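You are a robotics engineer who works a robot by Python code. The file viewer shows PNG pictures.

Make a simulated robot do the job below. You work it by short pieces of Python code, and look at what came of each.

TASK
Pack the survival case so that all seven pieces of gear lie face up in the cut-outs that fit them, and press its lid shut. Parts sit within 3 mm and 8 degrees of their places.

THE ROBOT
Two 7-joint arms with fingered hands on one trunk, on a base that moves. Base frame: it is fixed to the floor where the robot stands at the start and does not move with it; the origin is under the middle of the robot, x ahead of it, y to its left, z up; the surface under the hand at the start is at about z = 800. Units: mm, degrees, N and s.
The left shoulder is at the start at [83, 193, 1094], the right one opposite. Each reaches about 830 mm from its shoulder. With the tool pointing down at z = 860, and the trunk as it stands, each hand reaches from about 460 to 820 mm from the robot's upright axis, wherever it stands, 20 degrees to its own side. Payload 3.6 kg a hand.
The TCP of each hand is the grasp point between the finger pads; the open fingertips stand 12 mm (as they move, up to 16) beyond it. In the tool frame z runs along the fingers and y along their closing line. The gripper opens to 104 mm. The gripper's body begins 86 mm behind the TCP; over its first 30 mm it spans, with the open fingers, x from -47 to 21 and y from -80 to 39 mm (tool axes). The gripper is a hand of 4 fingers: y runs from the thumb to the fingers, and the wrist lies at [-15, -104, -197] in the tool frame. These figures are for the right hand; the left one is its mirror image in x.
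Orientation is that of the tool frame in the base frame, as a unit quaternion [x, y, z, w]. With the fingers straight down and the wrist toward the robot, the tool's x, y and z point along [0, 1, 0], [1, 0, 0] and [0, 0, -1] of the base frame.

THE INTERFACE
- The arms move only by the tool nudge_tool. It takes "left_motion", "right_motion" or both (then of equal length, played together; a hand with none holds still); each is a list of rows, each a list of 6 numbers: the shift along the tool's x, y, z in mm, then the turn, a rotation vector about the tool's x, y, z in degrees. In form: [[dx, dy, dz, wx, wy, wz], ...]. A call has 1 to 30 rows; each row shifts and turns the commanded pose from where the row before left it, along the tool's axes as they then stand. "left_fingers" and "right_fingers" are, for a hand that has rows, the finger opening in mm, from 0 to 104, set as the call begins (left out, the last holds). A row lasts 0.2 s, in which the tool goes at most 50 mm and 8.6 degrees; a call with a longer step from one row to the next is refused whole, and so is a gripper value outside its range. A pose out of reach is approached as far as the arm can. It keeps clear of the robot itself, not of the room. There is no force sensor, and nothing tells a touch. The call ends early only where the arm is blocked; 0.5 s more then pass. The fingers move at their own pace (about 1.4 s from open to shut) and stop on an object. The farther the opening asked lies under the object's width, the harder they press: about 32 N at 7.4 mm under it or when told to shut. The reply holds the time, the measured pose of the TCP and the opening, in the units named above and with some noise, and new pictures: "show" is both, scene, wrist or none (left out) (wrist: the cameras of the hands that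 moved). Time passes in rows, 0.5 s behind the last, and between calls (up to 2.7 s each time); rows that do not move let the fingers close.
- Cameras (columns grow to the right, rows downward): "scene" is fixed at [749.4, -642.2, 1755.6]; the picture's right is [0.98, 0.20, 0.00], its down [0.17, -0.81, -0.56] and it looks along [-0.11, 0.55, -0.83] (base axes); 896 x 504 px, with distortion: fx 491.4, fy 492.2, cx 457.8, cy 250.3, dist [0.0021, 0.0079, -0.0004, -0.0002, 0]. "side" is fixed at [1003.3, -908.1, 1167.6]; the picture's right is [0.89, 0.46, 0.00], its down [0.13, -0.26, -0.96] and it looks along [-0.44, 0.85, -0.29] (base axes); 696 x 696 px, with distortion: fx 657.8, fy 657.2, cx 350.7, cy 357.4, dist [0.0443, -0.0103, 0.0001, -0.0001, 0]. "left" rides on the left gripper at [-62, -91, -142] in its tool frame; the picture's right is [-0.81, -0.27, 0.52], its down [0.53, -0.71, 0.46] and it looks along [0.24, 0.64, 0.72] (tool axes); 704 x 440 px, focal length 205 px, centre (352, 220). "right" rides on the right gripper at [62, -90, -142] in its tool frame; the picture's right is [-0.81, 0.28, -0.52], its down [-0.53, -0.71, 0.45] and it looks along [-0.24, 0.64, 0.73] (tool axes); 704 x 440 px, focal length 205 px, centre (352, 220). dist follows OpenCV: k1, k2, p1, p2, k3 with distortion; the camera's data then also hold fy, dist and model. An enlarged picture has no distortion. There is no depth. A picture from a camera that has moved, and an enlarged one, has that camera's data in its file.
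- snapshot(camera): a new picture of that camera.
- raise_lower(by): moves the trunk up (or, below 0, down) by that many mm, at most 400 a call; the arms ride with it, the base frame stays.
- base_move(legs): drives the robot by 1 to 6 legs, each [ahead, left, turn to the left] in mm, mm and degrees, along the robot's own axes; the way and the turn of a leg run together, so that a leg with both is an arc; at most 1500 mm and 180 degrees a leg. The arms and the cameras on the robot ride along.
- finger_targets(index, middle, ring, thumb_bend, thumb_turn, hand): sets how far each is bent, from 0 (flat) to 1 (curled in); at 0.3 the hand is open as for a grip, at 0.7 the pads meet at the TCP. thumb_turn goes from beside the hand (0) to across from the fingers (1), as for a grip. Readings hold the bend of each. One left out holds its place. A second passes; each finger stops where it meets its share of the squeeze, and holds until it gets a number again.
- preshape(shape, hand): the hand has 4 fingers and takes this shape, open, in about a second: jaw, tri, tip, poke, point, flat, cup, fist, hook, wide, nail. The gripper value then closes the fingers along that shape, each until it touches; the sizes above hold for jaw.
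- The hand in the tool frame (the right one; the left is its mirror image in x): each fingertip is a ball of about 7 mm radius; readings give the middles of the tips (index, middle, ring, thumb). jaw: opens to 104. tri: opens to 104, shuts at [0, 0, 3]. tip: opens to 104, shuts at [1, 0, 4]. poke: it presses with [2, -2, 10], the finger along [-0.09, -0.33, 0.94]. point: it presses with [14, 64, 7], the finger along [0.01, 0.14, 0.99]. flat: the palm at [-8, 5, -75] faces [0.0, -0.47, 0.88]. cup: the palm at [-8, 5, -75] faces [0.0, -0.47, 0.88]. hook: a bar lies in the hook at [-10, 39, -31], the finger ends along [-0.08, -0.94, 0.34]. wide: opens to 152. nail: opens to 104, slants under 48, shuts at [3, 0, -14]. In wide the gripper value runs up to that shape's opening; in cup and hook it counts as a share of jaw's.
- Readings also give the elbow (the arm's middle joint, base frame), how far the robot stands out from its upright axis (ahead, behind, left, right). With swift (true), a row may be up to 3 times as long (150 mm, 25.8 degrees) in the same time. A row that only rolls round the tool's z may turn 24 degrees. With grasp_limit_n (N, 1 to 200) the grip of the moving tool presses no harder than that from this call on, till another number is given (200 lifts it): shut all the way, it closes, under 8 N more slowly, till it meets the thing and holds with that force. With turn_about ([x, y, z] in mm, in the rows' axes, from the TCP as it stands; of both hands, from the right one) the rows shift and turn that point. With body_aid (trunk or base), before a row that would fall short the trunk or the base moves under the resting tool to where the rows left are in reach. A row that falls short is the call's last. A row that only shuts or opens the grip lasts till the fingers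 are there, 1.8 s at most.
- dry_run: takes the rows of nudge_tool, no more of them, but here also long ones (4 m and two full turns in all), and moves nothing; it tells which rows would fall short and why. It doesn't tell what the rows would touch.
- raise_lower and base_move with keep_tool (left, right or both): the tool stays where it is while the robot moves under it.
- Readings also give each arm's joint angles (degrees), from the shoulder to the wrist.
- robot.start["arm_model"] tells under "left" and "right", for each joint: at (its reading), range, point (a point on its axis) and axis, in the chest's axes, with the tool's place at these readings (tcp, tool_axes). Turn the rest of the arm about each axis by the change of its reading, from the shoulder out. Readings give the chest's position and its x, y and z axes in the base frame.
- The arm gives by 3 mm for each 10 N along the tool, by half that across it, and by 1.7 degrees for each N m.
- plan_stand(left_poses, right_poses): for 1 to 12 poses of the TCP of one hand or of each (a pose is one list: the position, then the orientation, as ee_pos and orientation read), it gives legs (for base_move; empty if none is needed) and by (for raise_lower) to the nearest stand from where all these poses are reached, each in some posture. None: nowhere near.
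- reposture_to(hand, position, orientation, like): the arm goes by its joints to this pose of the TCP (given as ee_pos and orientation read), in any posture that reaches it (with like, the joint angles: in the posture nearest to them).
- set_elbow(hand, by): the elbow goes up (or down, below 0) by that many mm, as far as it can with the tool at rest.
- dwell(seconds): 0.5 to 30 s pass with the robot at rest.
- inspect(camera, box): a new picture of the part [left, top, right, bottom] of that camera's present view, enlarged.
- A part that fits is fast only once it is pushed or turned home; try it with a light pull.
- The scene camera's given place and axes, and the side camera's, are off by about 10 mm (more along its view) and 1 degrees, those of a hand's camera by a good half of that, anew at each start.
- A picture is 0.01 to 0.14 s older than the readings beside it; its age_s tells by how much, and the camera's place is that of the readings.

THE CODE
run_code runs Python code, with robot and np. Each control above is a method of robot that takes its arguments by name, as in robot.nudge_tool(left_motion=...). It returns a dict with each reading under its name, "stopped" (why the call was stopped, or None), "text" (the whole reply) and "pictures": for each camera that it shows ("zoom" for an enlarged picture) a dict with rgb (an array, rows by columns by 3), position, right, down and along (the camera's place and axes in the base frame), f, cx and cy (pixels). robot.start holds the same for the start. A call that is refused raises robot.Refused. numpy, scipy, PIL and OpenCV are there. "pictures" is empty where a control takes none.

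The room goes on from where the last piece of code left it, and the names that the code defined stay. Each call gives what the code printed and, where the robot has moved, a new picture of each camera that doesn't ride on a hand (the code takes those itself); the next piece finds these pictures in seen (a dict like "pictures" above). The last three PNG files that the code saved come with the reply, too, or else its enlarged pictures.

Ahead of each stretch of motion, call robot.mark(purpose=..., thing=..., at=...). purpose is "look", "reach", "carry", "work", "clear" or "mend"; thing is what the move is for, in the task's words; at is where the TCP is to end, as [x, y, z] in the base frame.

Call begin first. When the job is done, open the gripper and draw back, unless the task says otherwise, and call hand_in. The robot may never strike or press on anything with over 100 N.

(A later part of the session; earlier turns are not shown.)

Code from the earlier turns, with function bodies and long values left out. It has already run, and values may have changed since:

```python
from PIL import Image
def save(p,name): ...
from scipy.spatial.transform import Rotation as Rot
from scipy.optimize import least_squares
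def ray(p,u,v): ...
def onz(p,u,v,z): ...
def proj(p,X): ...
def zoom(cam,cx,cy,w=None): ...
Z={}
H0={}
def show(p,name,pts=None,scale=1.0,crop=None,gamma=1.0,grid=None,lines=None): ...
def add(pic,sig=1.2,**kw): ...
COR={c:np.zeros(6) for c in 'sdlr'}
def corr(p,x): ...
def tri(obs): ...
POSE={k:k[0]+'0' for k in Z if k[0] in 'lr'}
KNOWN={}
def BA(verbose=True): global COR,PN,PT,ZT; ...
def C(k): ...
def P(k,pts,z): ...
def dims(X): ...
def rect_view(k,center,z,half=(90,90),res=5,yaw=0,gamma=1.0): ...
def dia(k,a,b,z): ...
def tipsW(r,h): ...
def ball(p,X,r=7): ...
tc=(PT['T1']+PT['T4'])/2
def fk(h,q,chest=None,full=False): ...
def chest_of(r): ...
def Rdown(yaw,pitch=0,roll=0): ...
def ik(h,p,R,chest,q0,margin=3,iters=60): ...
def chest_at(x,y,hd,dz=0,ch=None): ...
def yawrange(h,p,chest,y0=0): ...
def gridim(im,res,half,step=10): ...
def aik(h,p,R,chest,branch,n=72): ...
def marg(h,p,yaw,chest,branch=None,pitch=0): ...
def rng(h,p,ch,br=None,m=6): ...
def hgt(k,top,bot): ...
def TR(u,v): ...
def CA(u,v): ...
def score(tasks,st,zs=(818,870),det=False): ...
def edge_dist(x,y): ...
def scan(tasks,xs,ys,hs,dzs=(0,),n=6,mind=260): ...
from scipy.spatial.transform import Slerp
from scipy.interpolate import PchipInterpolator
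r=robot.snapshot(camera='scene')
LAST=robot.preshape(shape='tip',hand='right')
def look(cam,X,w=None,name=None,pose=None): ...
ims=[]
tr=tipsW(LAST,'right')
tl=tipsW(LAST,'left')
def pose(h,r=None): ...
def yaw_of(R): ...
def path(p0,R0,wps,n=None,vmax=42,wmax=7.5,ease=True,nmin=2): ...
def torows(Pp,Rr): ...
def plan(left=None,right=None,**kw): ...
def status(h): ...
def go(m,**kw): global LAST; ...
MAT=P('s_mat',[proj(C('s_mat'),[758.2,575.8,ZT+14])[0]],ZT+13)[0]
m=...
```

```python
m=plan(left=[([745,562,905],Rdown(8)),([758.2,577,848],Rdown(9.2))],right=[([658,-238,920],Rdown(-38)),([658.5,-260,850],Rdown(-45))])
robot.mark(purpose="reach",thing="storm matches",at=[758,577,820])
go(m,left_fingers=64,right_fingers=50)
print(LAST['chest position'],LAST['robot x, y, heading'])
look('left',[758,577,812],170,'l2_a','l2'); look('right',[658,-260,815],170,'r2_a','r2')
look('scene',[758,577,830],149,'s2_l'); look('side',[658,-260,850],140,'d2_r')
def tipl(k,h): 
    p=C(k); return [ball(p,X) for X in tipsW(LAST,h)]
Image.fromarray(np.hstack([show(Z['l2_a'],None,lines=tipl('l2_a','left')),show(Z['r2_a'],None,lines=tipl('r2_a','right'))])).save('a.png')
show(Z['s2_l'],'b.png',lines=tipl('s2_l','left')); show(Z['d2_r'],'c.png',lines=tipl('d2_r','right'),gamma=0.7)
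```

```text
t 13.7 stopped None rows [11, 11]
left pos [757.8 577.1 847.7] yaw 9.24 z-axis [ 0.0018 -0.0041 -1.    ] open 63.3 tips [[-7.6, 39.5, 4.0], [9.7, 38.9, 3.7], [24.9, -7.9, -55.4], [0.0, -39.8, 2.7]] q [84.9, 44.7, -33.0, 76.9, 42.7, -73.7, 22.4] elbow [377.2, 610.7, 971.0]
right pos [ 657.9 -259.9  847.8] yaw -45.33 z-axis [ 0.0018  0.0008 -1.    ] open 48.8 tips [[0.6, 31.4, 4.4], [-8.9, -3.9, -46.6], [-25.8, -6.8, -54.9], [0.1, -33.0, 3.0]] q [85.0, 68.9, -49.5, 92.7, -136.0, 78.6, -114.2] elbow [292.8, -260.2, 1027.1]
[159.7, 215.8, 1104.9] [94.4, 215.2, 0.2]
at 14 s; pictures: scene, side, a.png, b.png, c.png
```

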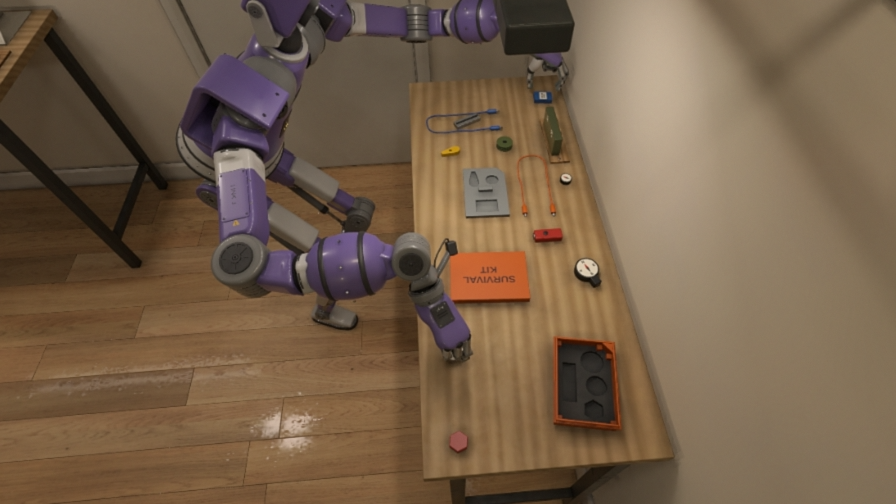

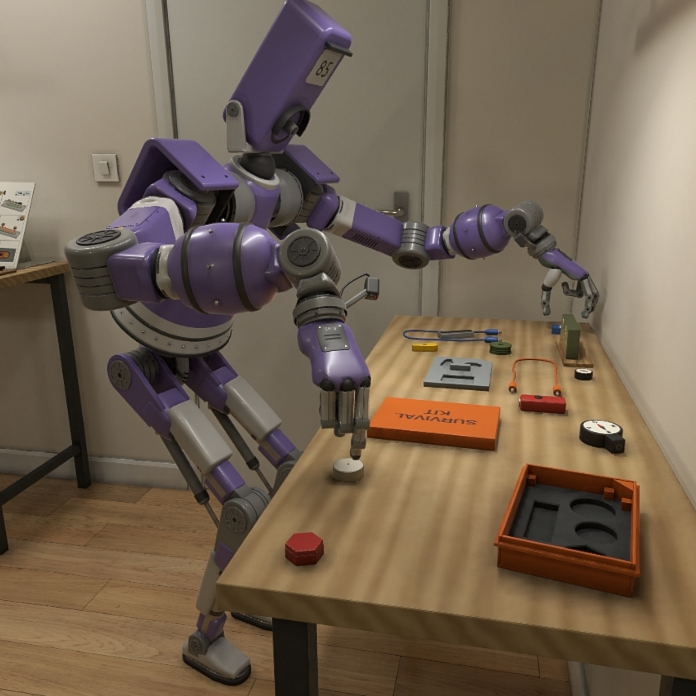

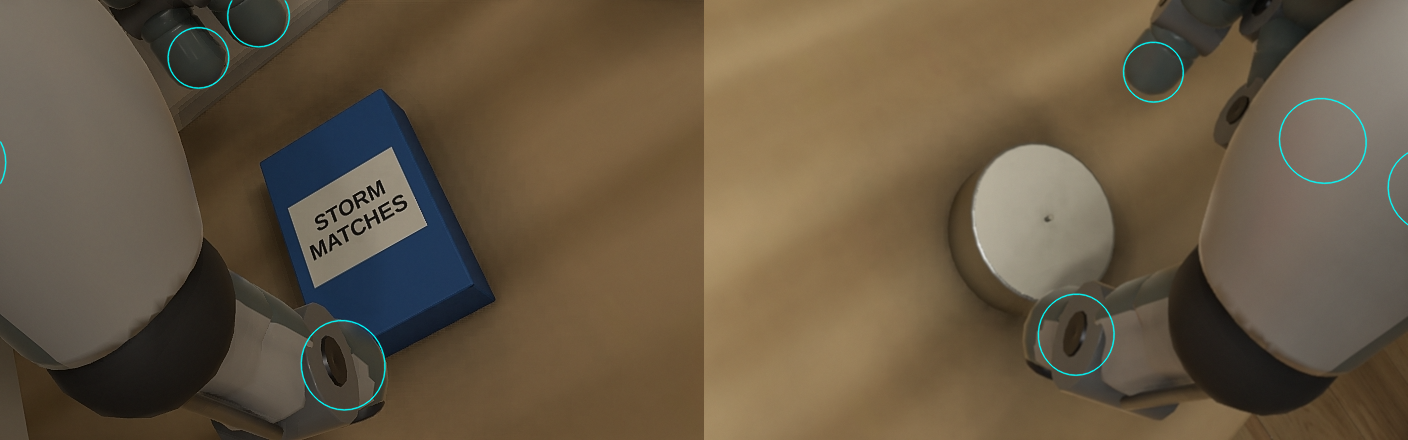

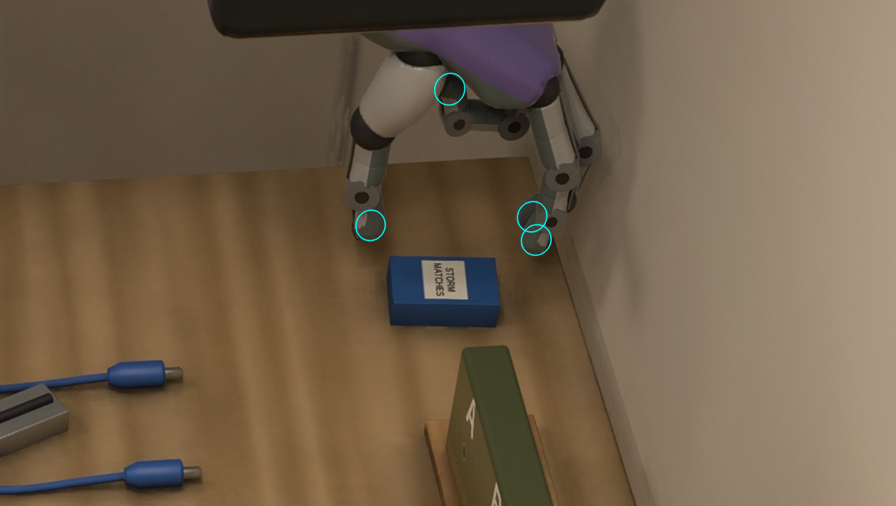

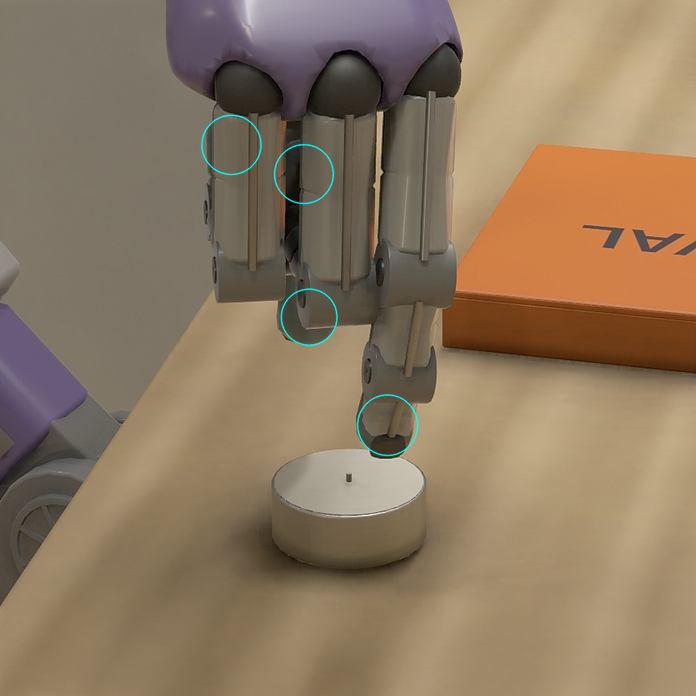

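```python
print(P('s2_l',[(528,157),(634,500)],ZT).round(1), P('s_case',[(712,0),(866,500)],ZT).round(1))
add('l2_a',1.5,M2=(259,163),M3=(380,88),M4=(478,283),N1=(288,208),N2=(392,147),N3=(427,225),N4=(314,288))
add('s2_l',M1=(390,257),M2=(495,258),M3=(499,303),M4=(392,302),N1=(464,260),N2=(468,299),N3=(424,299),N4=(421,260))
add('r2_a',wick=(1047-704,219))
tl=tipsW(LAST,'left'); tr=tipsW(LAST,'right')
KNOWN['ixL2']=(tl[0],0.5); KNOWN['mdL2']=(tl[1],0.5); KNOWN['ixR2']=(tr[0],0.5)
add('l2_a',2.0,ixL2=(258,15),mdL2=(198,56)); add('r2_a',2.0,ixR2=(1154-704,67)); add('s2_l',2.0,ixL2=(536,241)); add('d2_r',2.0,ixR2=(387,424))
BA(False); print({n:PT[n].round(1).tolist() for n in ['T1','T4','btn','wick','F1','M1','M2','M3','M4','N1','N2','N3','N4']}); print({k:v.round(2).tolist() for k,v in PN.items()})
look('side',[790,590,880],116,'d2_l'); show(Z['d2_l'],'a.png',lines=tipl('d2_l','left'),gamma=0.7)
```

```text
[[791.1 699.6 800.7]
 [860.6 451.1 800.7]] [[1027.9 -145.6  800.7]
 [1080.  -332.5  800.7]]
cost 67.2 n 523 table z 800.5
s [-1.04  1.74 -2.82  0.41 -0.14  0.51]
d [ 2.36  0.01  4.61  0.3  -0.25  0.31]
l [ 0.31  8.26 10.2   0.09 -0.43  0.36]
r [-5.64 -0.93 -0.75  0.08 -0.11 -0.67]
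{'T1': [578.8, 246.9, 808.7], 'T4': [721.8, 118.9, 808.7], 'btn': [848.4, 263.0, 812.9], 'wick': [658.4, -259.2, 814.2], 'F1': [876.4, -239.1, 812.2], 'M1': [729.2, 589.5, 813.7], 'M2': [780.4, 597.3, 814.2], 'M3': [785.2, 561.6, 815.7], 'M4': [734.1, 552.2, 816.1], 'N1': [765.3, 590.9, 815.5], 'N2': [770.0, 562.7, 814.8], 'N3': [749.5, 559.5, 814.7], 'N4': [744.8, 587.9, 815.2]}
{'l0': [-0.04, 0.11, -0.21, 0.03, 0.06, 0.02], 'l1': [0.1, 0.05, 0.26, -0.03, -0.08, -0.0], 'l2': [-0.06, -0.05, 0.03, 0.01, -0.01, 0.0], 'r0': [-0.44, 0.08, 0.22, -0.03, -0.04, -0.04], 'r1': [0.08, -0.31, -0.26, 0.07, -0.0, 0.03], 'r2': [0.24, 0.21, 0.03, -0.03, 0.03, -0.02]}
at 14 s; pictures: a.png
```

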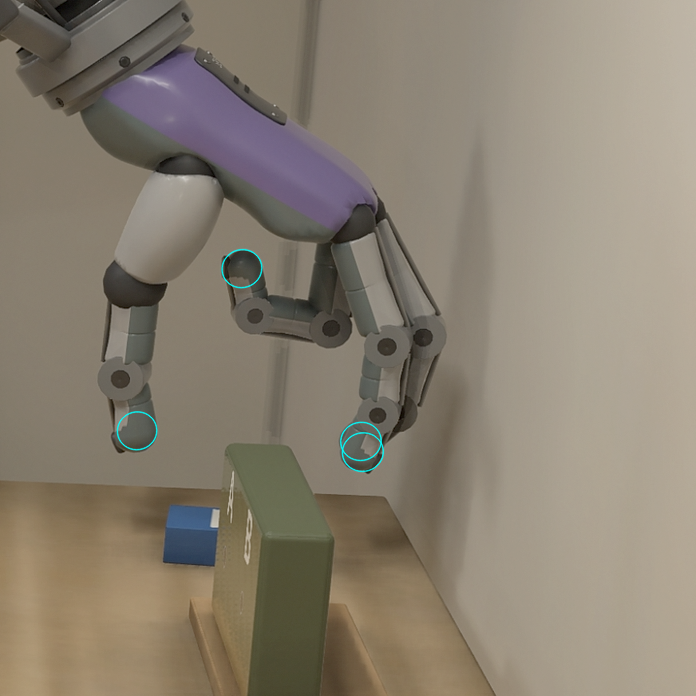

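```python
X=P('l2_a',[(259,163),(380,88),(478,283),(288,208),(392,147),(427,225),(314,288)],814.5); print(X.round(1))
mc=(X[0]+X[2])/2; print(mc,X[3:].mean(0),np.degrees(np.arctan2(*(X[1]-X[2])[[1,0]])),np.linalg.norm(X[1]-X[2]),np.linalg.norm(X[1]-X[0]))
myaw=np.degrees(np.arctan2(*(X[1]-X[2])[[1,0]]))
def grasp_pose(xy,yaw,zball,off):
    R=Rdown(yaw); return np.array([xy[0],xy[1],zball])-R@np.array(off),R
g=grasp_pose(mc,myaw,810.6,[0.5,-0.3,3.5]); print(g[0])
go(plan(left=[g],vmax=16))
go({'left_motion':[[0]*6]},left_fingers=0,grasp_limit_n=8)
G_match=pose('left')
look('left',LAST['left_ee_pos'],170,'l3_a','l3'); show(Z['l3_a'],'a.png',lines=tipl('l3_a','left'),scale=1.5)
look('scene',[758,577,815],149,'s3_l'); show(Z['s3_l'],'b.png',lines=tipl('s3_l','left'))
```

```text
[[780.2 597.1 814.5]
 [786.  561.9 814.5]
 [734.7 552.6 814.5]
 [765.7 591.3 814.5]
 [770.1 562.7 814.5]
 [749.7 559.6 814.5]
 [745.2 588.2 814.5]]
[757.43804518 574.89835209 814.5       ] [757.6518629  575.46493713 814.5       ] 10.231306849598663 52.130680289394284 35.70837428118078
[757.82208604 574.45958948 814.1       ]
t 14.7 stopped None rows [3]
left pos [756.7 574.8 815. ] yaw 10.23 z-axis [-0.0015  0.0013 -1.    ] open 63.4 tips [[-7.6, 39.5, 4.0], [9.7, 38.9, 3.7], [24.9, -7.9, -55.4], [0.0, -39.8, 2.7]] q [81.9, 43.5, -33.6, 75.7, 40.2, -70.5, 23.9] elbow [372.5, 609.9, 954.0]
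t 16.2 stopped None rows [1]
left pos [756.7 574.6 815.2] yaw 10.23 z-axis [-0.0015  0.0013 -1.    ] open 46.7 tips [[-9.1, 30.0, 4.7], [7.1, 30.3, 4.3], [25.5, -7.1, -59.6], [-0.2, -32.0, 3.1]] q [81.9, 43.5, -33.6, 75.7, 40.3, -70.5, 23.9] elbow [372.5, 609.9, 954.0]
at 16 s; pictures: scene, side, a.png, b.png
```

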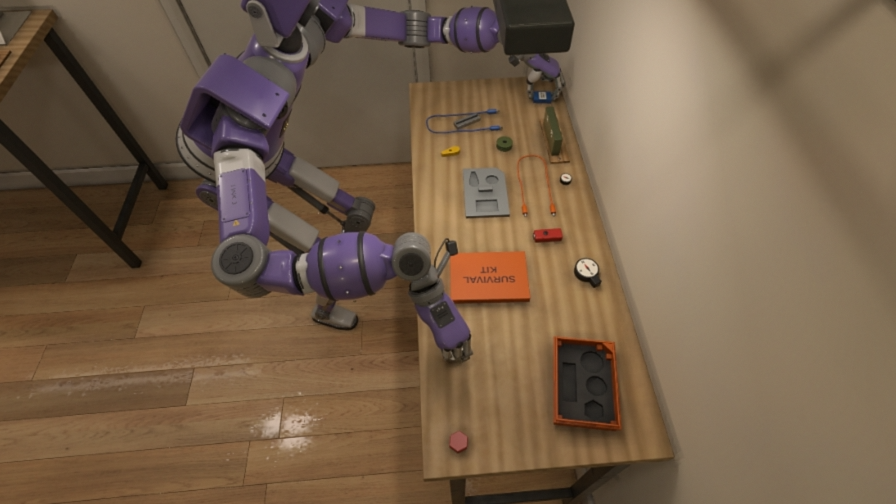

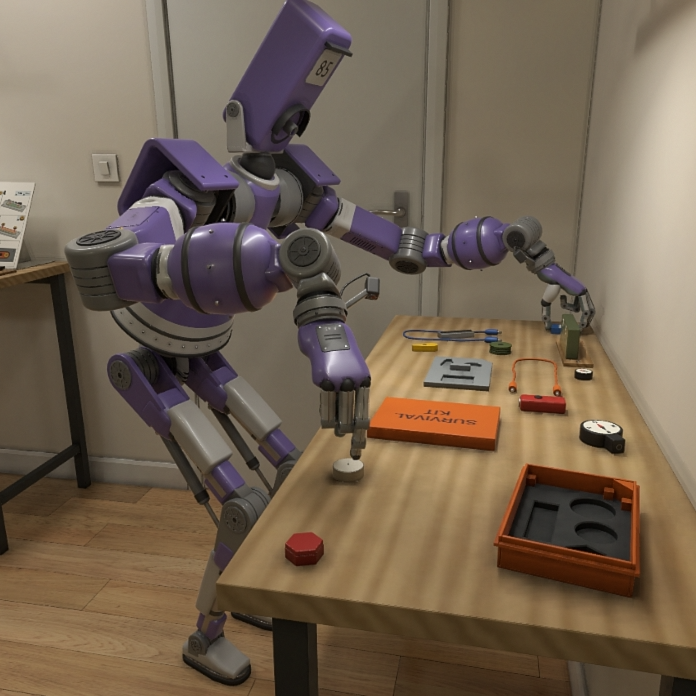

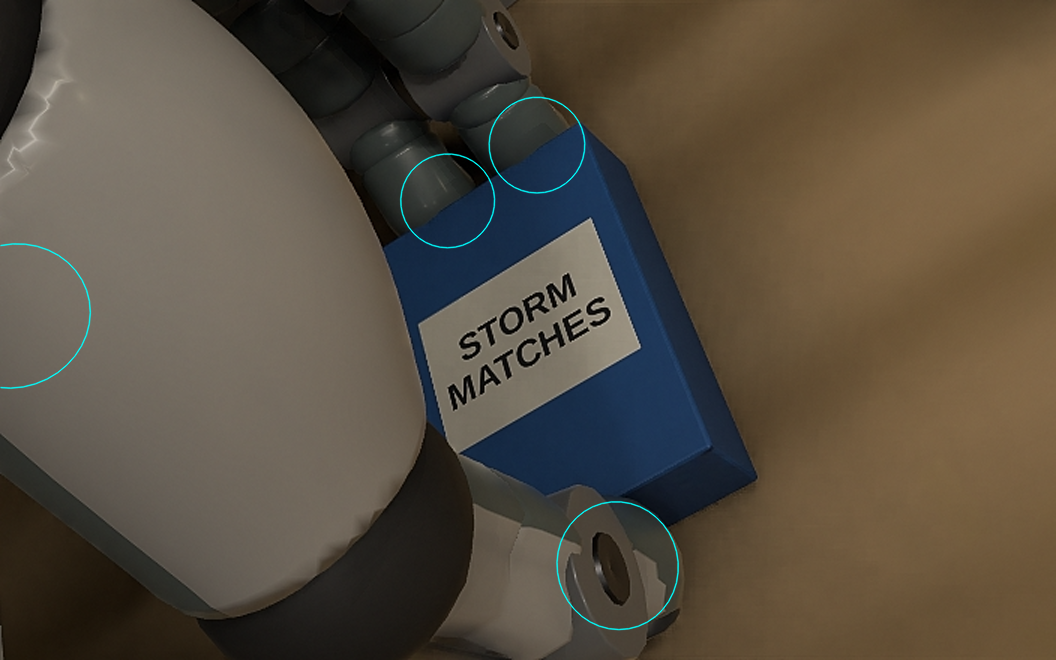

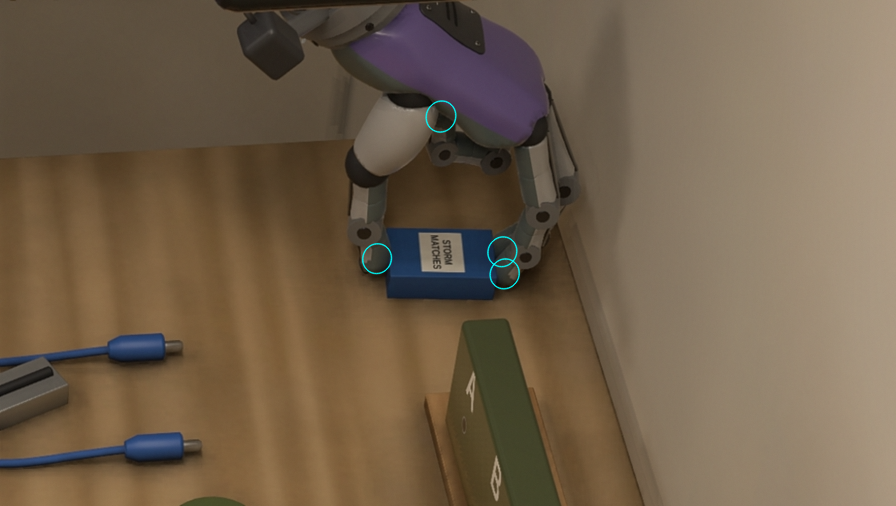

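```python
tyaw=np.degrees(np.arctan2(*(PT['T4']-PT['T5'])[[1,0]])); tc=(PT['T1']+PT['T4'])/2; zt=tc[2]
rc=np.mean([PT[n] for n in ['Ta','Tb','Tc','Td']],0); print(rc,tyaw,tc)
R=Rdown(tyaw); tgt=np.array([rc[0],rc[1],zt+14.7+7])-R@np.array([-0.3,-0.8,0])
p0,R0=pose('left')
m=plan(left=[(p0+[-3,0,35],R0),([690,490,885],Rdown(11)),([664,200,870],Rdown(13)),(tgt+[0,3,18],R),(tgt,R)])
print(robot.dry_run(**m)['text'].split('\n')[0],tgt)
robot.mark(purpose="carry",thing="storm matches",at=[round(tgt[0]),round(tgt[1]),820])
go(m)
look('left',np.array(LAST['left_ee_pos'])+[0,0,-12],170,'l4_a','l4'); show(Z['l4_a'],'a.png',scale=1.5)
look('scene',[662,150,815],149,'s4'); show(Z['s4'],'b.png')
look('side',[662,150,815],116,'d4'); show(Z['d4'],'c.png')
```

```text
[661.79755792 136.10879397 808.69104104] 13.735413807067394 [650.31317813 182.92284012 808.69197398]
every row is in reach [662.50344838 136.59016562 830.39197398]
t 19.9 stopped None rows [16]
left pos [662.5 133.9 829.7] yaw 13.81 z-axis [ 0.0025  0.0031 -1.    ] open 0.0 tips [[-7.8, 2.9, 3.7], [8.8, 2.1, 2.5], [24.3, -7.0, -58.5], [0.2, -5.4, 1.5]] q [96.2, 1.3, -68.8, 85.4, 22.2, -101.9, 78.8] elbow [463.4, 390.5, 959.3]
at 20 s; pictures: scene, side, a.png, b.png, c.png
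```

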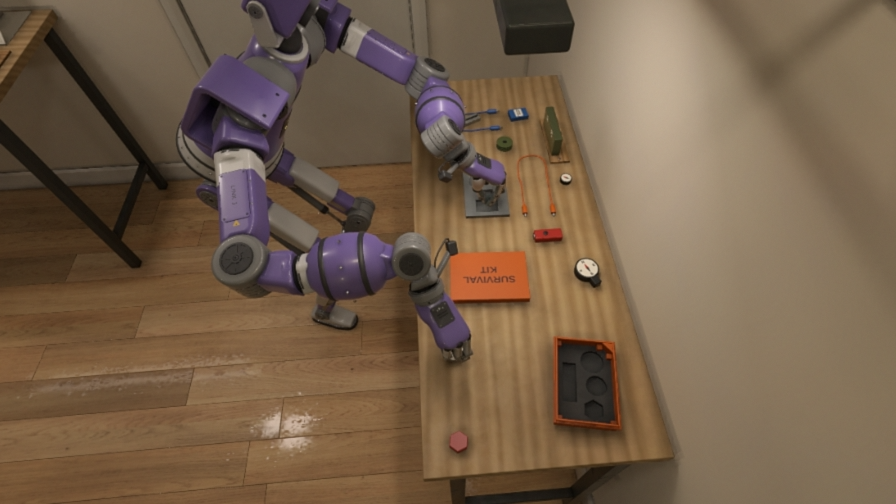

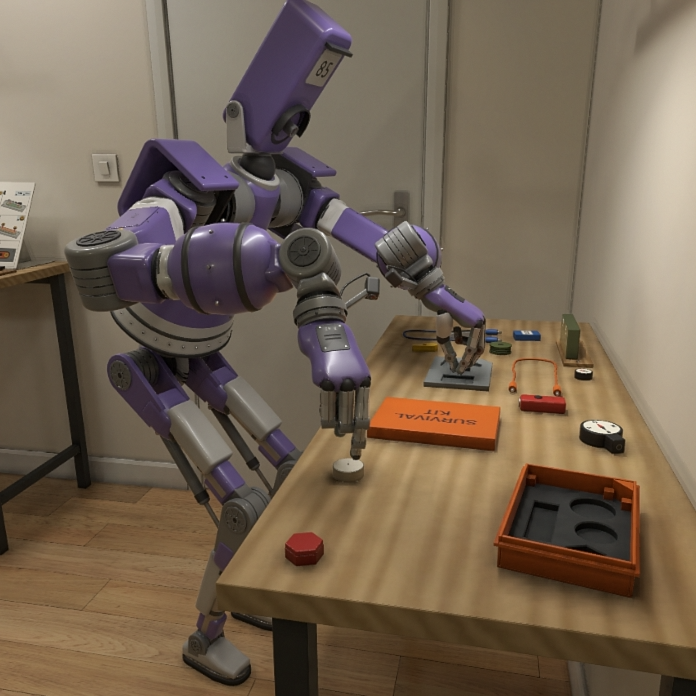

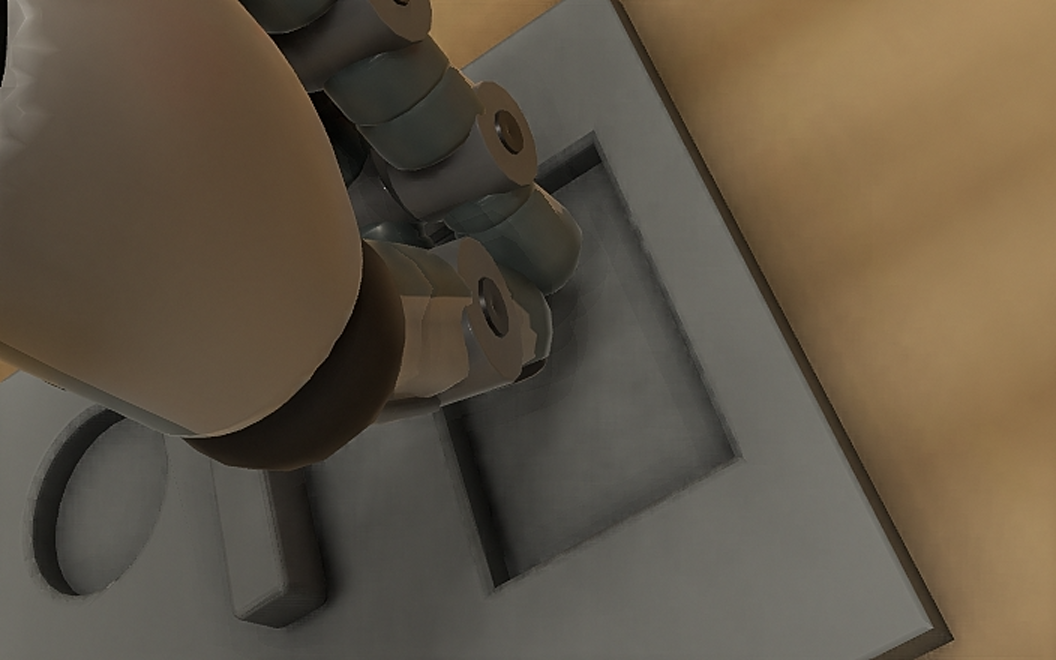

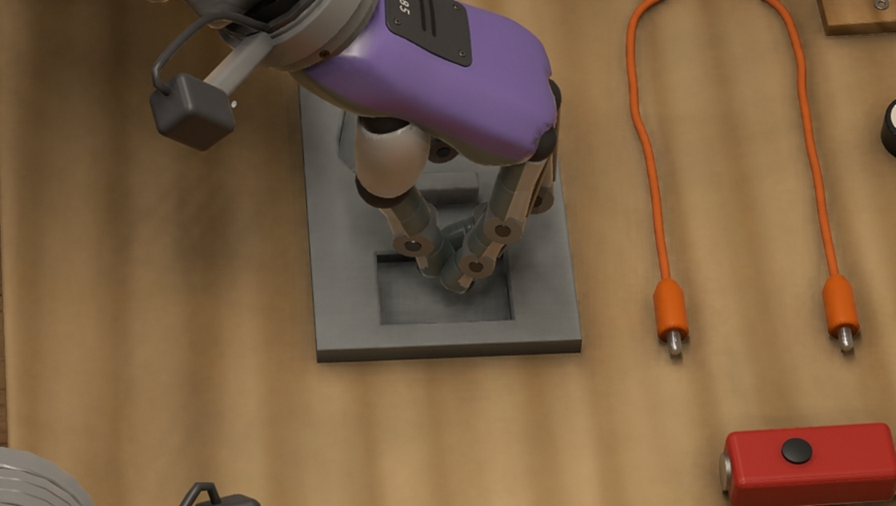

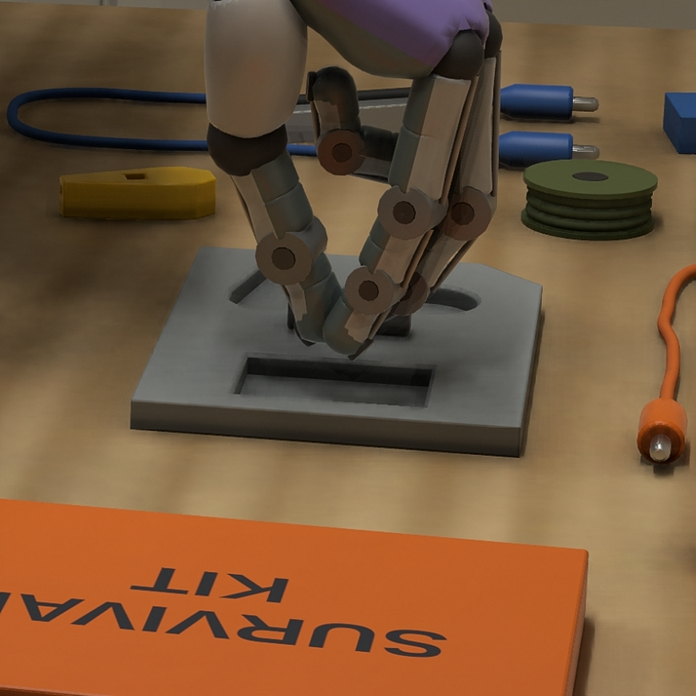

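```python
def fitpose(obs,x0,prior=None):
    """obs: list of (cam, model points, pixels); x0=[x,y,z,rx,ry,yaw]"""
    def Rm(x): return Rot.from_euler('xyz',x[3:],degrees=True).as_matrix()
    def f(x):
        r=[(proj(p,np.array(M,float)@Rm(x).T+x[:3])-np.array(uv,float)).ravel() for p,M,uv in obs]
        if prior is not None: r.append((x-np.array(x0))/np.array(prior))
        return np.concatenate(r)
    s=least_squares(f,np.array(x0,float)); sd=np.sqrt(np.diag(np.linalg.inv(s.jac.T@s.jac)))
    print('fit',s.x.round(2),'sd',sd.round(2),'maxres',np.abs(s.fun).max().round(2)); return s.x
Rm_=Rot.from_euler('z',myaw,degrees=True).as_matrix()
MM=(X-mc)@Rm_; print(MM.round(1))
Mbox=[[26,-18,0],[-26,-18,0],[-26,-18,-14],[26,-18,-14],MM[3],MM[4],MM[5]]
uv=np.array([(585,124),(711,447),(757,479),(626,164),(418,325),(591,218),(640,348)])/1.5
fitpose([(C('l3_a'),Mbox,uv)],[757,575,814.5,0,0,10])
print(G_match[0])
look('scene',[700,490,810],149,'s5'); show(Z['s5'],'a.png')
look('side',[700,490,810],116,'d5'); show(Z['d5'],'b.png')
print(LAST['text'])
```

```text
[[ 26.4  17.9   0. ]
 [ 25.8 -17.9   0. ]
 [-26.4 -17.9   0. ]
 [ 11.   14.7   0. ]
 [ 10.3 -14.2   0. ]
 [-10.3 -13.7   0. ]
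 [ -9.7  15.3   0. ]]
fit [756.7  575.25 814.32   1.11   0.49   9.35] sd [0.39 0.3  0.69 0.51 0.48 0.22] maxres 2.71
[756.7 574.6 815.2]
time_s: 19.9
left_ee_pos: [662.5, 133.9, 829.7]
left_orientation: [0.617, 0.787, 0.002, 0.0]
left_opening: 0.0
left_shape: tri
left_bend: [0.71, 0.71, 0.97, 0.71, 1.0]
left_fingertips: [[-7.8, 2.9, 3.7], [8.8, 2.1, 2.5], [24.3, -7.0, -58.5], [0.2, -5.4, 1.5]]
left_joint angles: [96.2, 1.3, -68.8, 85.4, 22.2, -101.9, 78.8]
left_elbow: [463.4, 390.5, 959.3]
right_ee_pos: [657.7, -260.0, 847.9]
right_orientation: [0.925, 0.38, 0.001, 0.0]
right_opening: 48.8
right_shape: tip
right_bend: [0.51, 0.93, 0.95, 0.51, 1.0]
right_fingertips: [[0.6, 31.4, 4.4], [-8.9, -3.9, -46.6], [-25.8, -6.8, -54.9], [0.1, -33.0, 3.0]]
right_joint angles: [85.1, 69.0, -49.4, 92.8, -135.9, 78.7, -114.2]
right_elbow: [293.2, -261.7, 1028.5]
left joints allow a turn about the tool's z of: [140.0, -60.0]
trunk travel left (down, up): [-325.0, 211.0]
robot x, y, heading: [94.4, 215.2, 0.2]
stands out: [613.0, 279.0, 260.0, 547.0]
chest position: [159.2, 215.5, 1104.3]
chest axes: [[0.8384, 0.0, -0.545], [0.0, 1.0, 0.0], [0.545, 0.0, 0.8384]]
at 20 s; pictures: a.png, b.png
```

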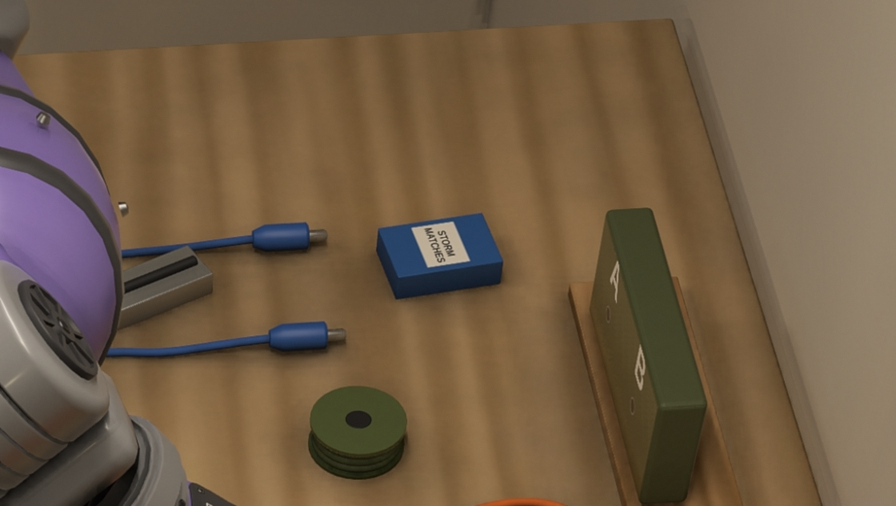

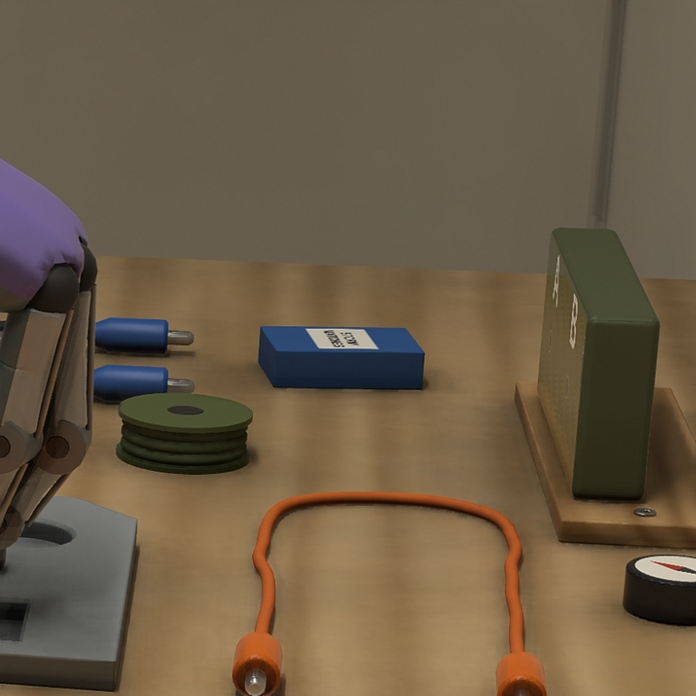

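```python
B4=[[-26,18,0],[26,18,0],[26,-18,0],[-26,-18,0],[-26,-18,-14],[26,-18,-14]]
x=fitpose([(C('s5'),B4,[(379,228),(483,214),(503,260),(394,275),(395,298),(500,283)]),(C('d5'),B4,[(261,327),(406,329),(424,352),(276,350),(275,387),(422,390)])],[697,486,814.4,0,0,20],prior=[50,50,.1,.05,.05,50])
add('l4_a',1.5,Tc=(594/1.5,130/1.5),Td=(743/1.5,459/1.5),Ta=(491/1.5,596/1.5),T5=(933/1.5,629/1.5))
g=grasp_pose(x[:2],x[5],835,[0,-0.6,3.8]); Rg=Rdown(x[5],-1.2)
p0,R0=pose('left')
m=plan(left=[(p0+[2,25,25],R0),([690,440,865],Rdown(x[5]-1,-1)),(g[0],Rg)])
robot.mark(purpose="mend",thing="storm matches",at=[round(x[0]),round(x[1]),812])
go(m,left_fingers=63)
look('left',x[:3],170,'l6_a','l6'); show(Z['l6_a'],'a.png',scale=1.5,lines=tipl('l6_a','left'))
```

```text
fit [695.6  488.03 814.22  -0.01  -0.    22.48] sd [0.13 0.3  0.09 0.05 0.05 0.32] maxres 3.68
t 22.6 stopped None rows [11]
left pos [698.5 492.1 836.4] yaw 22.33 z-axis [ 0.015   0.0116 -0.9998] open 62.1 tips [[-9.8, 37.5, 3.8], [9.1, 39.9, 4.4], [24.8, -6.4, -56.1], [0.9, -40.5, 3.4]] q [93.0, 52.3, -60.8, 101.3, 38.8, -81.9, 65.6] elbow [366.5, 639.2, 1001.3]
at 23 s; pictures: scene, side, a.png
```

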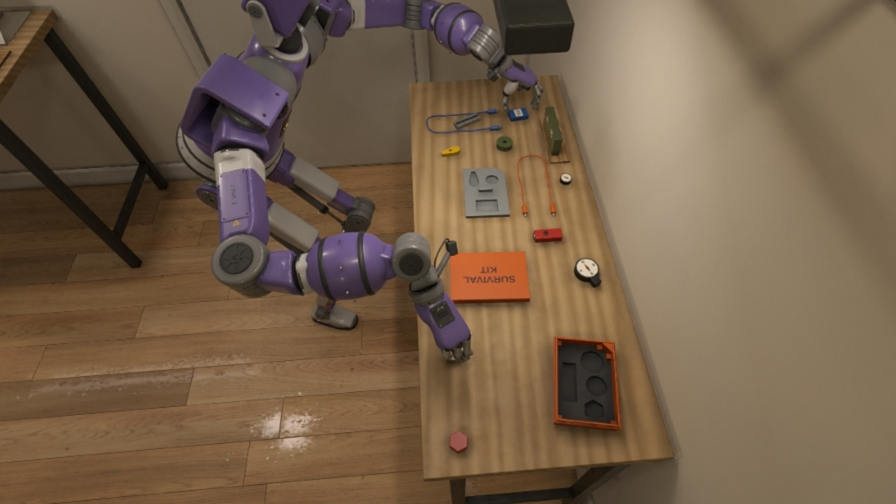

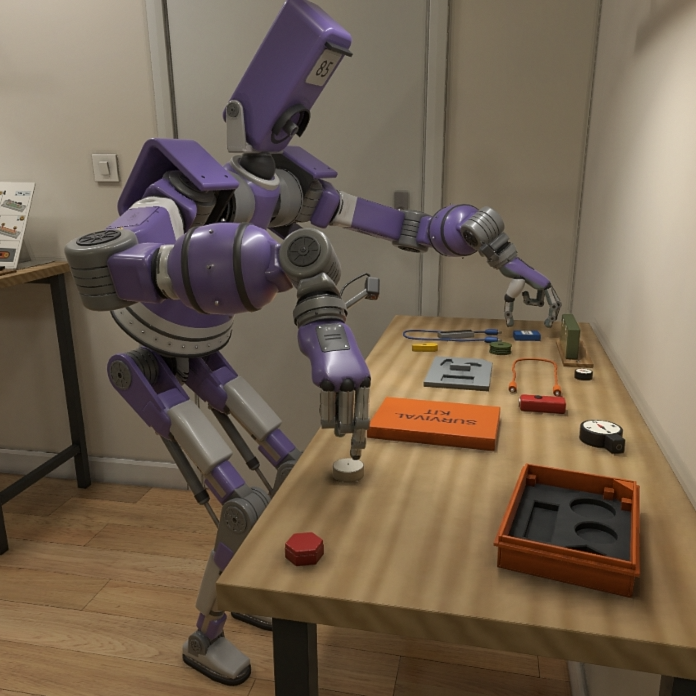

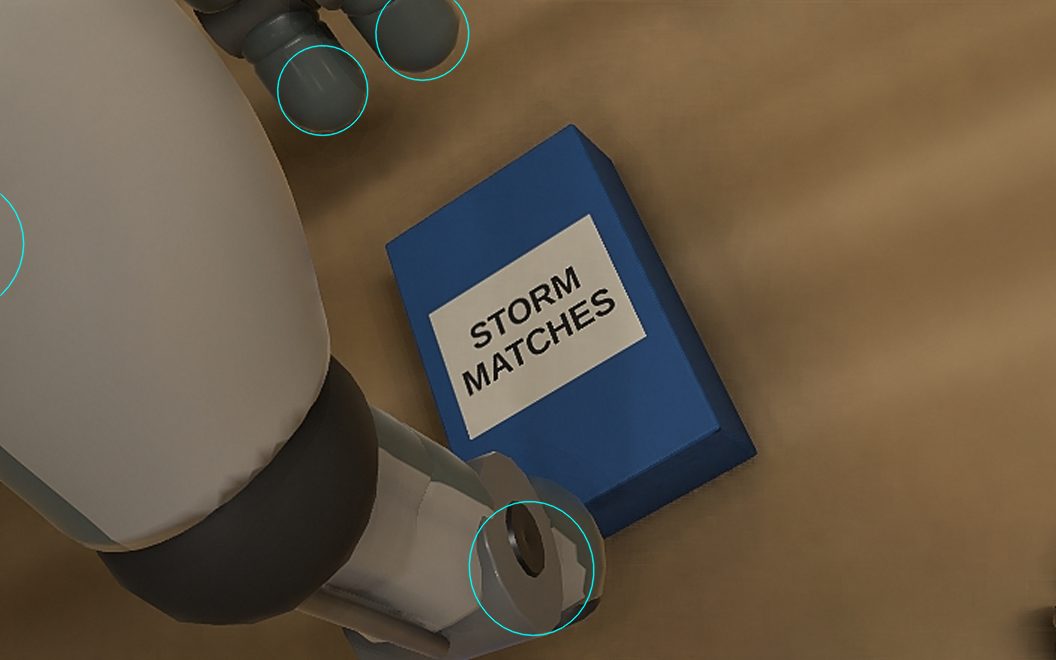

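```python
def camT(p):
    R=np.stack([p['right'],p['down'],p['along']],1).astype(float); U,_,Vt=np.linalg.svd(R); return np.array(p['position'],float),U@Vt
MOUNT={}
for h,s in (('left',1),('right',-1)):
    p,R=camT(H0[h]); pt,Rt=pose(h,robot.start); print(h,Rt.T@(p-pt),(Rt.T@R).round(4).tolist())
    MOUNT[h]=(Rt.T@(p-pt),Rt.T@R)
def pose_from(pic,h):
    p,R=camT(pic); mp,mR=MOUNT[h]; Rt=R@mR.T; return p-Rt@mp,Rt
for k in ['l2_a','l3_a','l4_a','l6_a']:
    p,R=pose_from(Z[k],'left'); print(k,p.round(2),yaw_of(R).round(2),R[:,2].round(4))
for i in range(4):
    r=robot.snapshot(camera='left'); p,R=pose_from(r['pictures']['left'],'left'); print(p.round(2),yaw_of(R).round(2),R[:,2].round(4))
print(r['text'],r['taken'])
```

```text
left [ -62.1  -89.5 -143.1] [[-0.8107, 0.5319, 0.2446], [-0.2738, -0.7138, 0.6446], [0.5175, 0.4556, 0.7243]]
right [  60.55505386  -89.72947461 -141.01278962] [[-0.8115, -0.53, -0.2459], [0.2715, -0.7147, 0.6446], [-0.5174, 0.4564, 0.7239]]
l2_a [756.74 577.38 847.  ] 9.23 [ 0.0038 -0.0053 -1.    ]
l3_a [756.57 574.3  814.47] 10.13 [-0.0028  0.0051 -1.    ]
l4_a [664.61 134.35 829.62] 13.61 [ 0.0016  0.0037 -1.    ]
l6_a [699.   491.11 836.02] 22.27 [ 0.0149  0.01   -0.9998]
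[699.   491.11 836.02] 22.27 [ 0.0149  0.01   -0.9998]
[699.   491.11 836.02] 22.27 [ 0.0149  0.01   -0.9998]
[699.   491.11 836.02] 22.27 [ 0.0149  0.01   -0.9998]
[699.   491.11 836.02] 22.27 [ 0.0149  0.01   -0.9998]
taken
at 23 s; pictures: none, as the robot has not moved
```

```python
def q2R(q): return Rot.from_quat(q).as_matrix()
def RZ(yaw,z):
    z=np.array(z,float); z/=np.linalg.norm(z); y=np.array([np.cos(np.radians(yaw)),np.sin(np.radians(yaw)),0]); y[2]=-(y[:2]@z[:2])/z[2]; y/=np.linalg.norm(y); return np.stack([np.cross(y,z),y,z],1)
EE={'l0':pose('left',robot.start),'r0':pose('right',robot.start),
 'l1':(np.array([623.1,466.5,1020.7]),q2R([.707,.707,0,0])),'r1':(np.array([651.8,-6.7,1051.65]),q2R([.706,.708,0,0.0007])),
 'l2':(np.array([757.8,577.1,847.7]),RZ(9.24,[.0018,-.0041,-1])),'r2':(np.array([657.9,-259.9,847.8]),RZ(-45.33,[.0018,.0008,-1])),
 'l3':(np.array([756.7,574.6,815.2]),RZ(10.23,[-.0015,.0013,-1])),'l4':(np.array([662.5,133.9,829.7]),RZ(13.81,[.0025,.0031,-1])),'l6':pose('left')}
Zorig=dict(Z)
for k,ps in [('l_lid','l0'),('l1_tray','l1'),('l2_a','l2'),('l3_a','l3'),('l4_a','l4'),('l6_a','l6'),('r_lid','r0'),('r1_lid','r1'),('r2_a','r2')]:
    p,R=camT(Z[k]); pt,Rt=EE[ps]; h='left' if k[0]=='l' else 'right'
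    print(k,(Rt.T@(p-pt)).round(2),np.degrees(Rot.from_matrix(MOUNT[h][1].T@Rt.T@R).as_rotvec()).round(2))
BA(False); print({k:v.round(2).tolist() for k,v in PN.items()})
MN={'left':np.array([-62,-91,-142.]),'right':np.array([62,-90,-142.])}
def remount(p,ps,h):
    pt,Rt=ps; q=dict(p); q['position']=pt+Rt@MN[h]; q['right'],q['down'],q['along']=(Rt@MOUNT[h][1]).T; return q
for k in Z:
    if k in POSE: Z[k]=remount(Zorig[k],EE[POSE[k]],'left' if k[0]=='l' else 'right')
BA(False); print({k:v.round(2).tolist() for k,v in PN.items()})
```

```text
l_lid [ -62.1  -89.5 -143.1] [-0. -0.  0.]
l1_tray [ -61.6  -91.2 -144.1] [0.02 0.1  0.02]
l2_a [ -61.4   -90.78 -142.34] [ 0.12  0.02 -0.07]
l3_a [ -62.78  -89.69 -142.19] [-0.04 -0.1   0.23]
l4_a [ -61.97  -87.46 -143.03] [0.06 0.08 0.18]
l6_a [ -62.91  -89.38 -142.88] [0.02 0.11 0.  ]
r_lid [  60.56  -89.73 -141.01] [0. 0. 0.]
r1_lid [  61.82  -89.69 -139.4 ] [ 0.05 -0.03  0.05]
r2_a [  62.32  -89.57 -140.75] [ 0.13 -0.13 -0.24]
cost 69.6 n 537 table z 800.6
s [-0.8   1.3  -3.05  0.38 -0.14  0.5 ]
d [ 2.65 -0.22  4.39  0.29 -0.26  0.29]
l [ 0.56  8.96 10.28  0.14 -0.45  0.31]
r [-5.66 -1.01 -0.76  0.09 -0.09 -0.68]
{'l0': [-0.07, -0.08, -0.19, 0.05, 0.05, 0.02], 'l1': [0.11, -0.06, 0.26, -0.01, -0.08, -0.02], 'l2': [-0.17, -0.31, 0.05, 0.04, -0.03, 0.0], 'l4': [0.14, 0.64, -0.04, -0.07, 0.02, 0.01], 'r0': [-0.42, 0.08, 0.22, -0.03, -0.03, -0.04], 'r1': [0.09, -0.3, -0.27, 0.07, -0.0, 0.02], 'r2': [0.21, 0.19, 0.04, -0.03, 0.03, -0.01]}
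cost 67.4 n 537 table z 800.6
s [-1.39  2.13 -1.93  0.44 -0.13  0.58]
d [ 1.35  0.07  5.73  0.31 -0.19  0.34]
l [-1.34  7.45 11.03  0.15 -0.22  0.4 ]
r [-6.19 -0.45  0.82  0.04 -0.14 -0.62]
{'l0': [-0.13, -0.06, -0.15, 0.04, -0.02, 0.0], 'l1': [0.15, 0.2, -0.13, -0.04, 0.01, 0.01], 'l2': [0.1, 0.28, -0.04, -0.03, 0.01, -0.0], 'l4': [-0.15, -0.31, 0.42, 0.04, -0.01, 0.01], 'r0': [0.05, 0.32, 0.01, -0.05, 0.01, -0.06], 'r1': [-0.18, -0.29, -0.03, 0.05, -0.02, 0.04], 'r2': [0.04, -0.03, 0.02, 0.0, 0.0, -0.01]}
at 23 s; pictures: none, as the robot has not moved
```

```python
def look(cam,X,w=None,name=None,pose_=None):
    key={'scene':'s','side':'d','left':'l','right':'r'}[cam]
    p0=robot.snapshot(camera=cam)['pictures'][cam]
    uv=proj(corr(p0,COR[key]),np.array(X,float))[0]
    H,W=p0['rgb'].shape[:2]
    w=w or {'s':149,'d':116}.get(key,117); h=w*H/W
    cx=np.clip(uv[0],w/2+1,W-w/2-1); cy=np.clip(uv[1],h/2+1,H-h/2-1)
    p=zoom(cam,cx,cy,w)
    if key in 'lr':
        Zorig[name]=p; p=remount(p,pose(cam),cam); EE[pose_ or name]=pose(cam); POSE[name]=pose_ or name
    Z[name]=p
    return p
MB=[[26,18,0],[26,-18,0],[-26,-18,0],[-26,-18,-14],[26,-18,-14]]
x=fitpose([(C('l6_a'),MB,np.array([(385,245),(573,124),(719,428),(757,453),(611,160)])/1.5)],[696,488,814.4,0,0,22],prior=[50,50,.3,.05,.05,50])
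Rg=Rdown(x[5],-1.2); pg=np.array([x[0],x[1],808.0])-Rg@np.array([-0.3,-0.8,3.9]); print(pg)
robot.mark(purpose="mend",thing="storm matches",at=pg.round().tolist())
go(plan(left=[(pg+[0,0,8],Rg),(pg,Rg)],vmax=10))
print(tipsW(LAST,'left').round(1))
```

```text
fit [695.49 489.52 814.08  -0.     0.01  23.1 ] sd [0.15 0.16 0.27 0.05 0.05 0.19] maxres 1.32
[696.03307724 490.07777912 811.9158986 ]
t 23.7 stopped None rows [3]
left pos [695.5 488.3 812.8] yaw 23.26 z-axis [ 0.026   0.0068 -0.9996] open 62.1 tips [[-9.8, 37.5, 3.8], [9.1, 39.9, 4.4], [24.8, -6.4, -56.1], [0.9, -40.5, 3.4]] q [90.1, 52.2, -61.4, 101.6, 35.8, -80.0, 68.4] elbow [359.3, 638.4, 989.4]
[[733.9 494.1 810. ]
 [728.7 512.4 809.4]
 [678.4 508.2 868.6]
 [658.  473.2 808.3]]
at 24 s; pictures: scene, side
```

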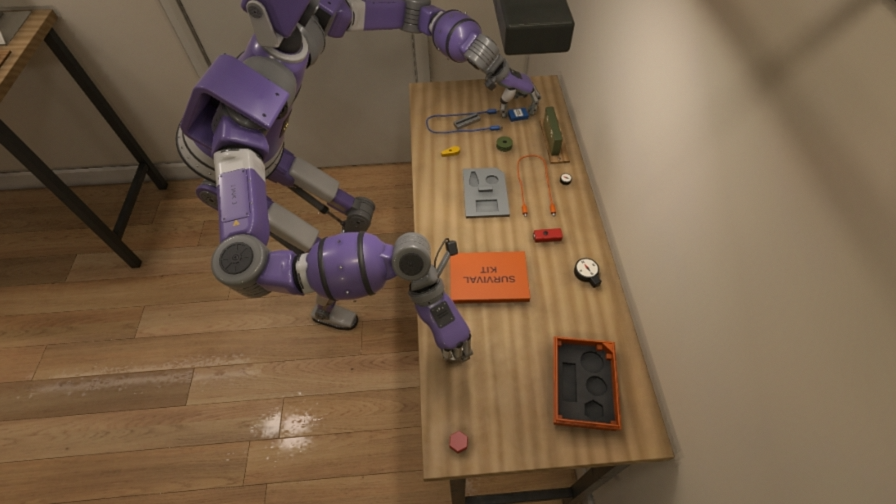

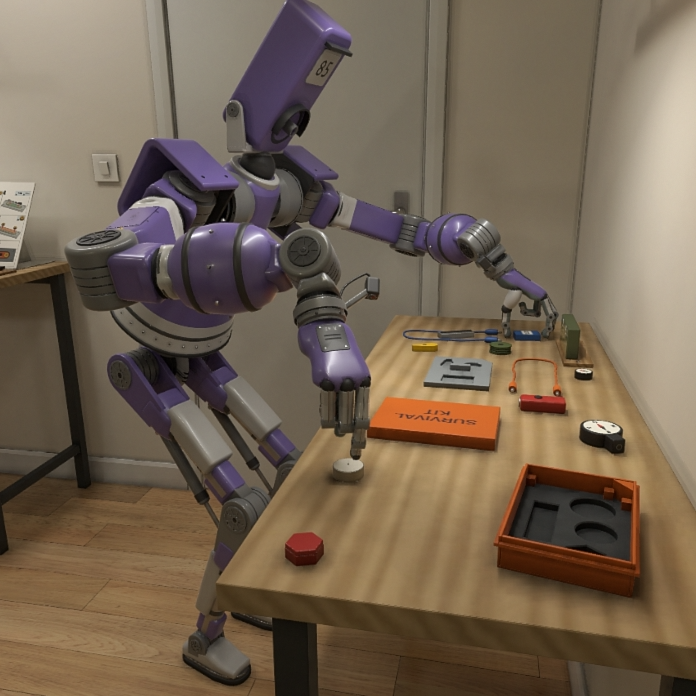

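```python
d=robot.dry_run(left_motion=[[0]*6]); print({k:v for k,v in d.items() if k!='pictures'})
d=robot.dry_run(left_motion=[[0,0,-100,0,0,0]]); print(d['text'])
p,R=pose('left'); print((p+R@[0,0,-100]+np.array(LAST['left_fingertips'])@R.T).round(1))
d=robot.dry_run(left_motion=[[0,1000,0,0,0,0]]); print(d['text'])
print((p+R@[0,1000,0]+np.array(LAST['left_fingertips'])@R.T).round(1))
```

```text
{'stopped': None, 'text': 'every row is in reach\nleft fingertips at the last pose, as now bent (base frame): [[734.0, 496.0, 810.0], [728.0, 513.0, 810.0], [678.0, 509.0, 869.0], [659.0, 473.0, 809.0]]', 'every row is in reach': '', 'left fingertips at the last pose, as now bent (base frame)': [[734.0, 496.0, 810.0], [728.0, 513.0, 810.0], [678.0, 509.0, 869.0], [659.0, 473.0, 809.0]]}
every row is in reach
left fingertips at the last pose, as now bent (base frame): [[732.0, 495.0, 910.0], [726.0, 512.0, 910.0], [676.0, 508.0, 969.0], [656.0, 473.0, 909.0]]
[[731.3 493.4 910. ]
 [726.1 511.8 909.4]
 [675.8 507.5 968.6]
 [655.4 472.5 908.3]]
left hand would fall short: row 1 (row 1: the arm is stretched; short by 815.0 mm and 0.0 degrees; no clear posture reaches the last pose from here; with body_aid the robot looks for a place from which the rows are in reach)
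left fingertips at the last pose, as now bent (base frame): [[1653.0, 890.0, 832.0], [1646.0, 907.0, 832.0], [1597.0, 903.0, 891.0], [1577.0, 867.0, 831.0]]
[[1652.3  888.9  836.6]
 [1647.1  907.2  836. ]
 [1596.8  902.9  895.2]
 [1576.4  867.9  834.9]]
at 24 s; pictures: scene, side
```

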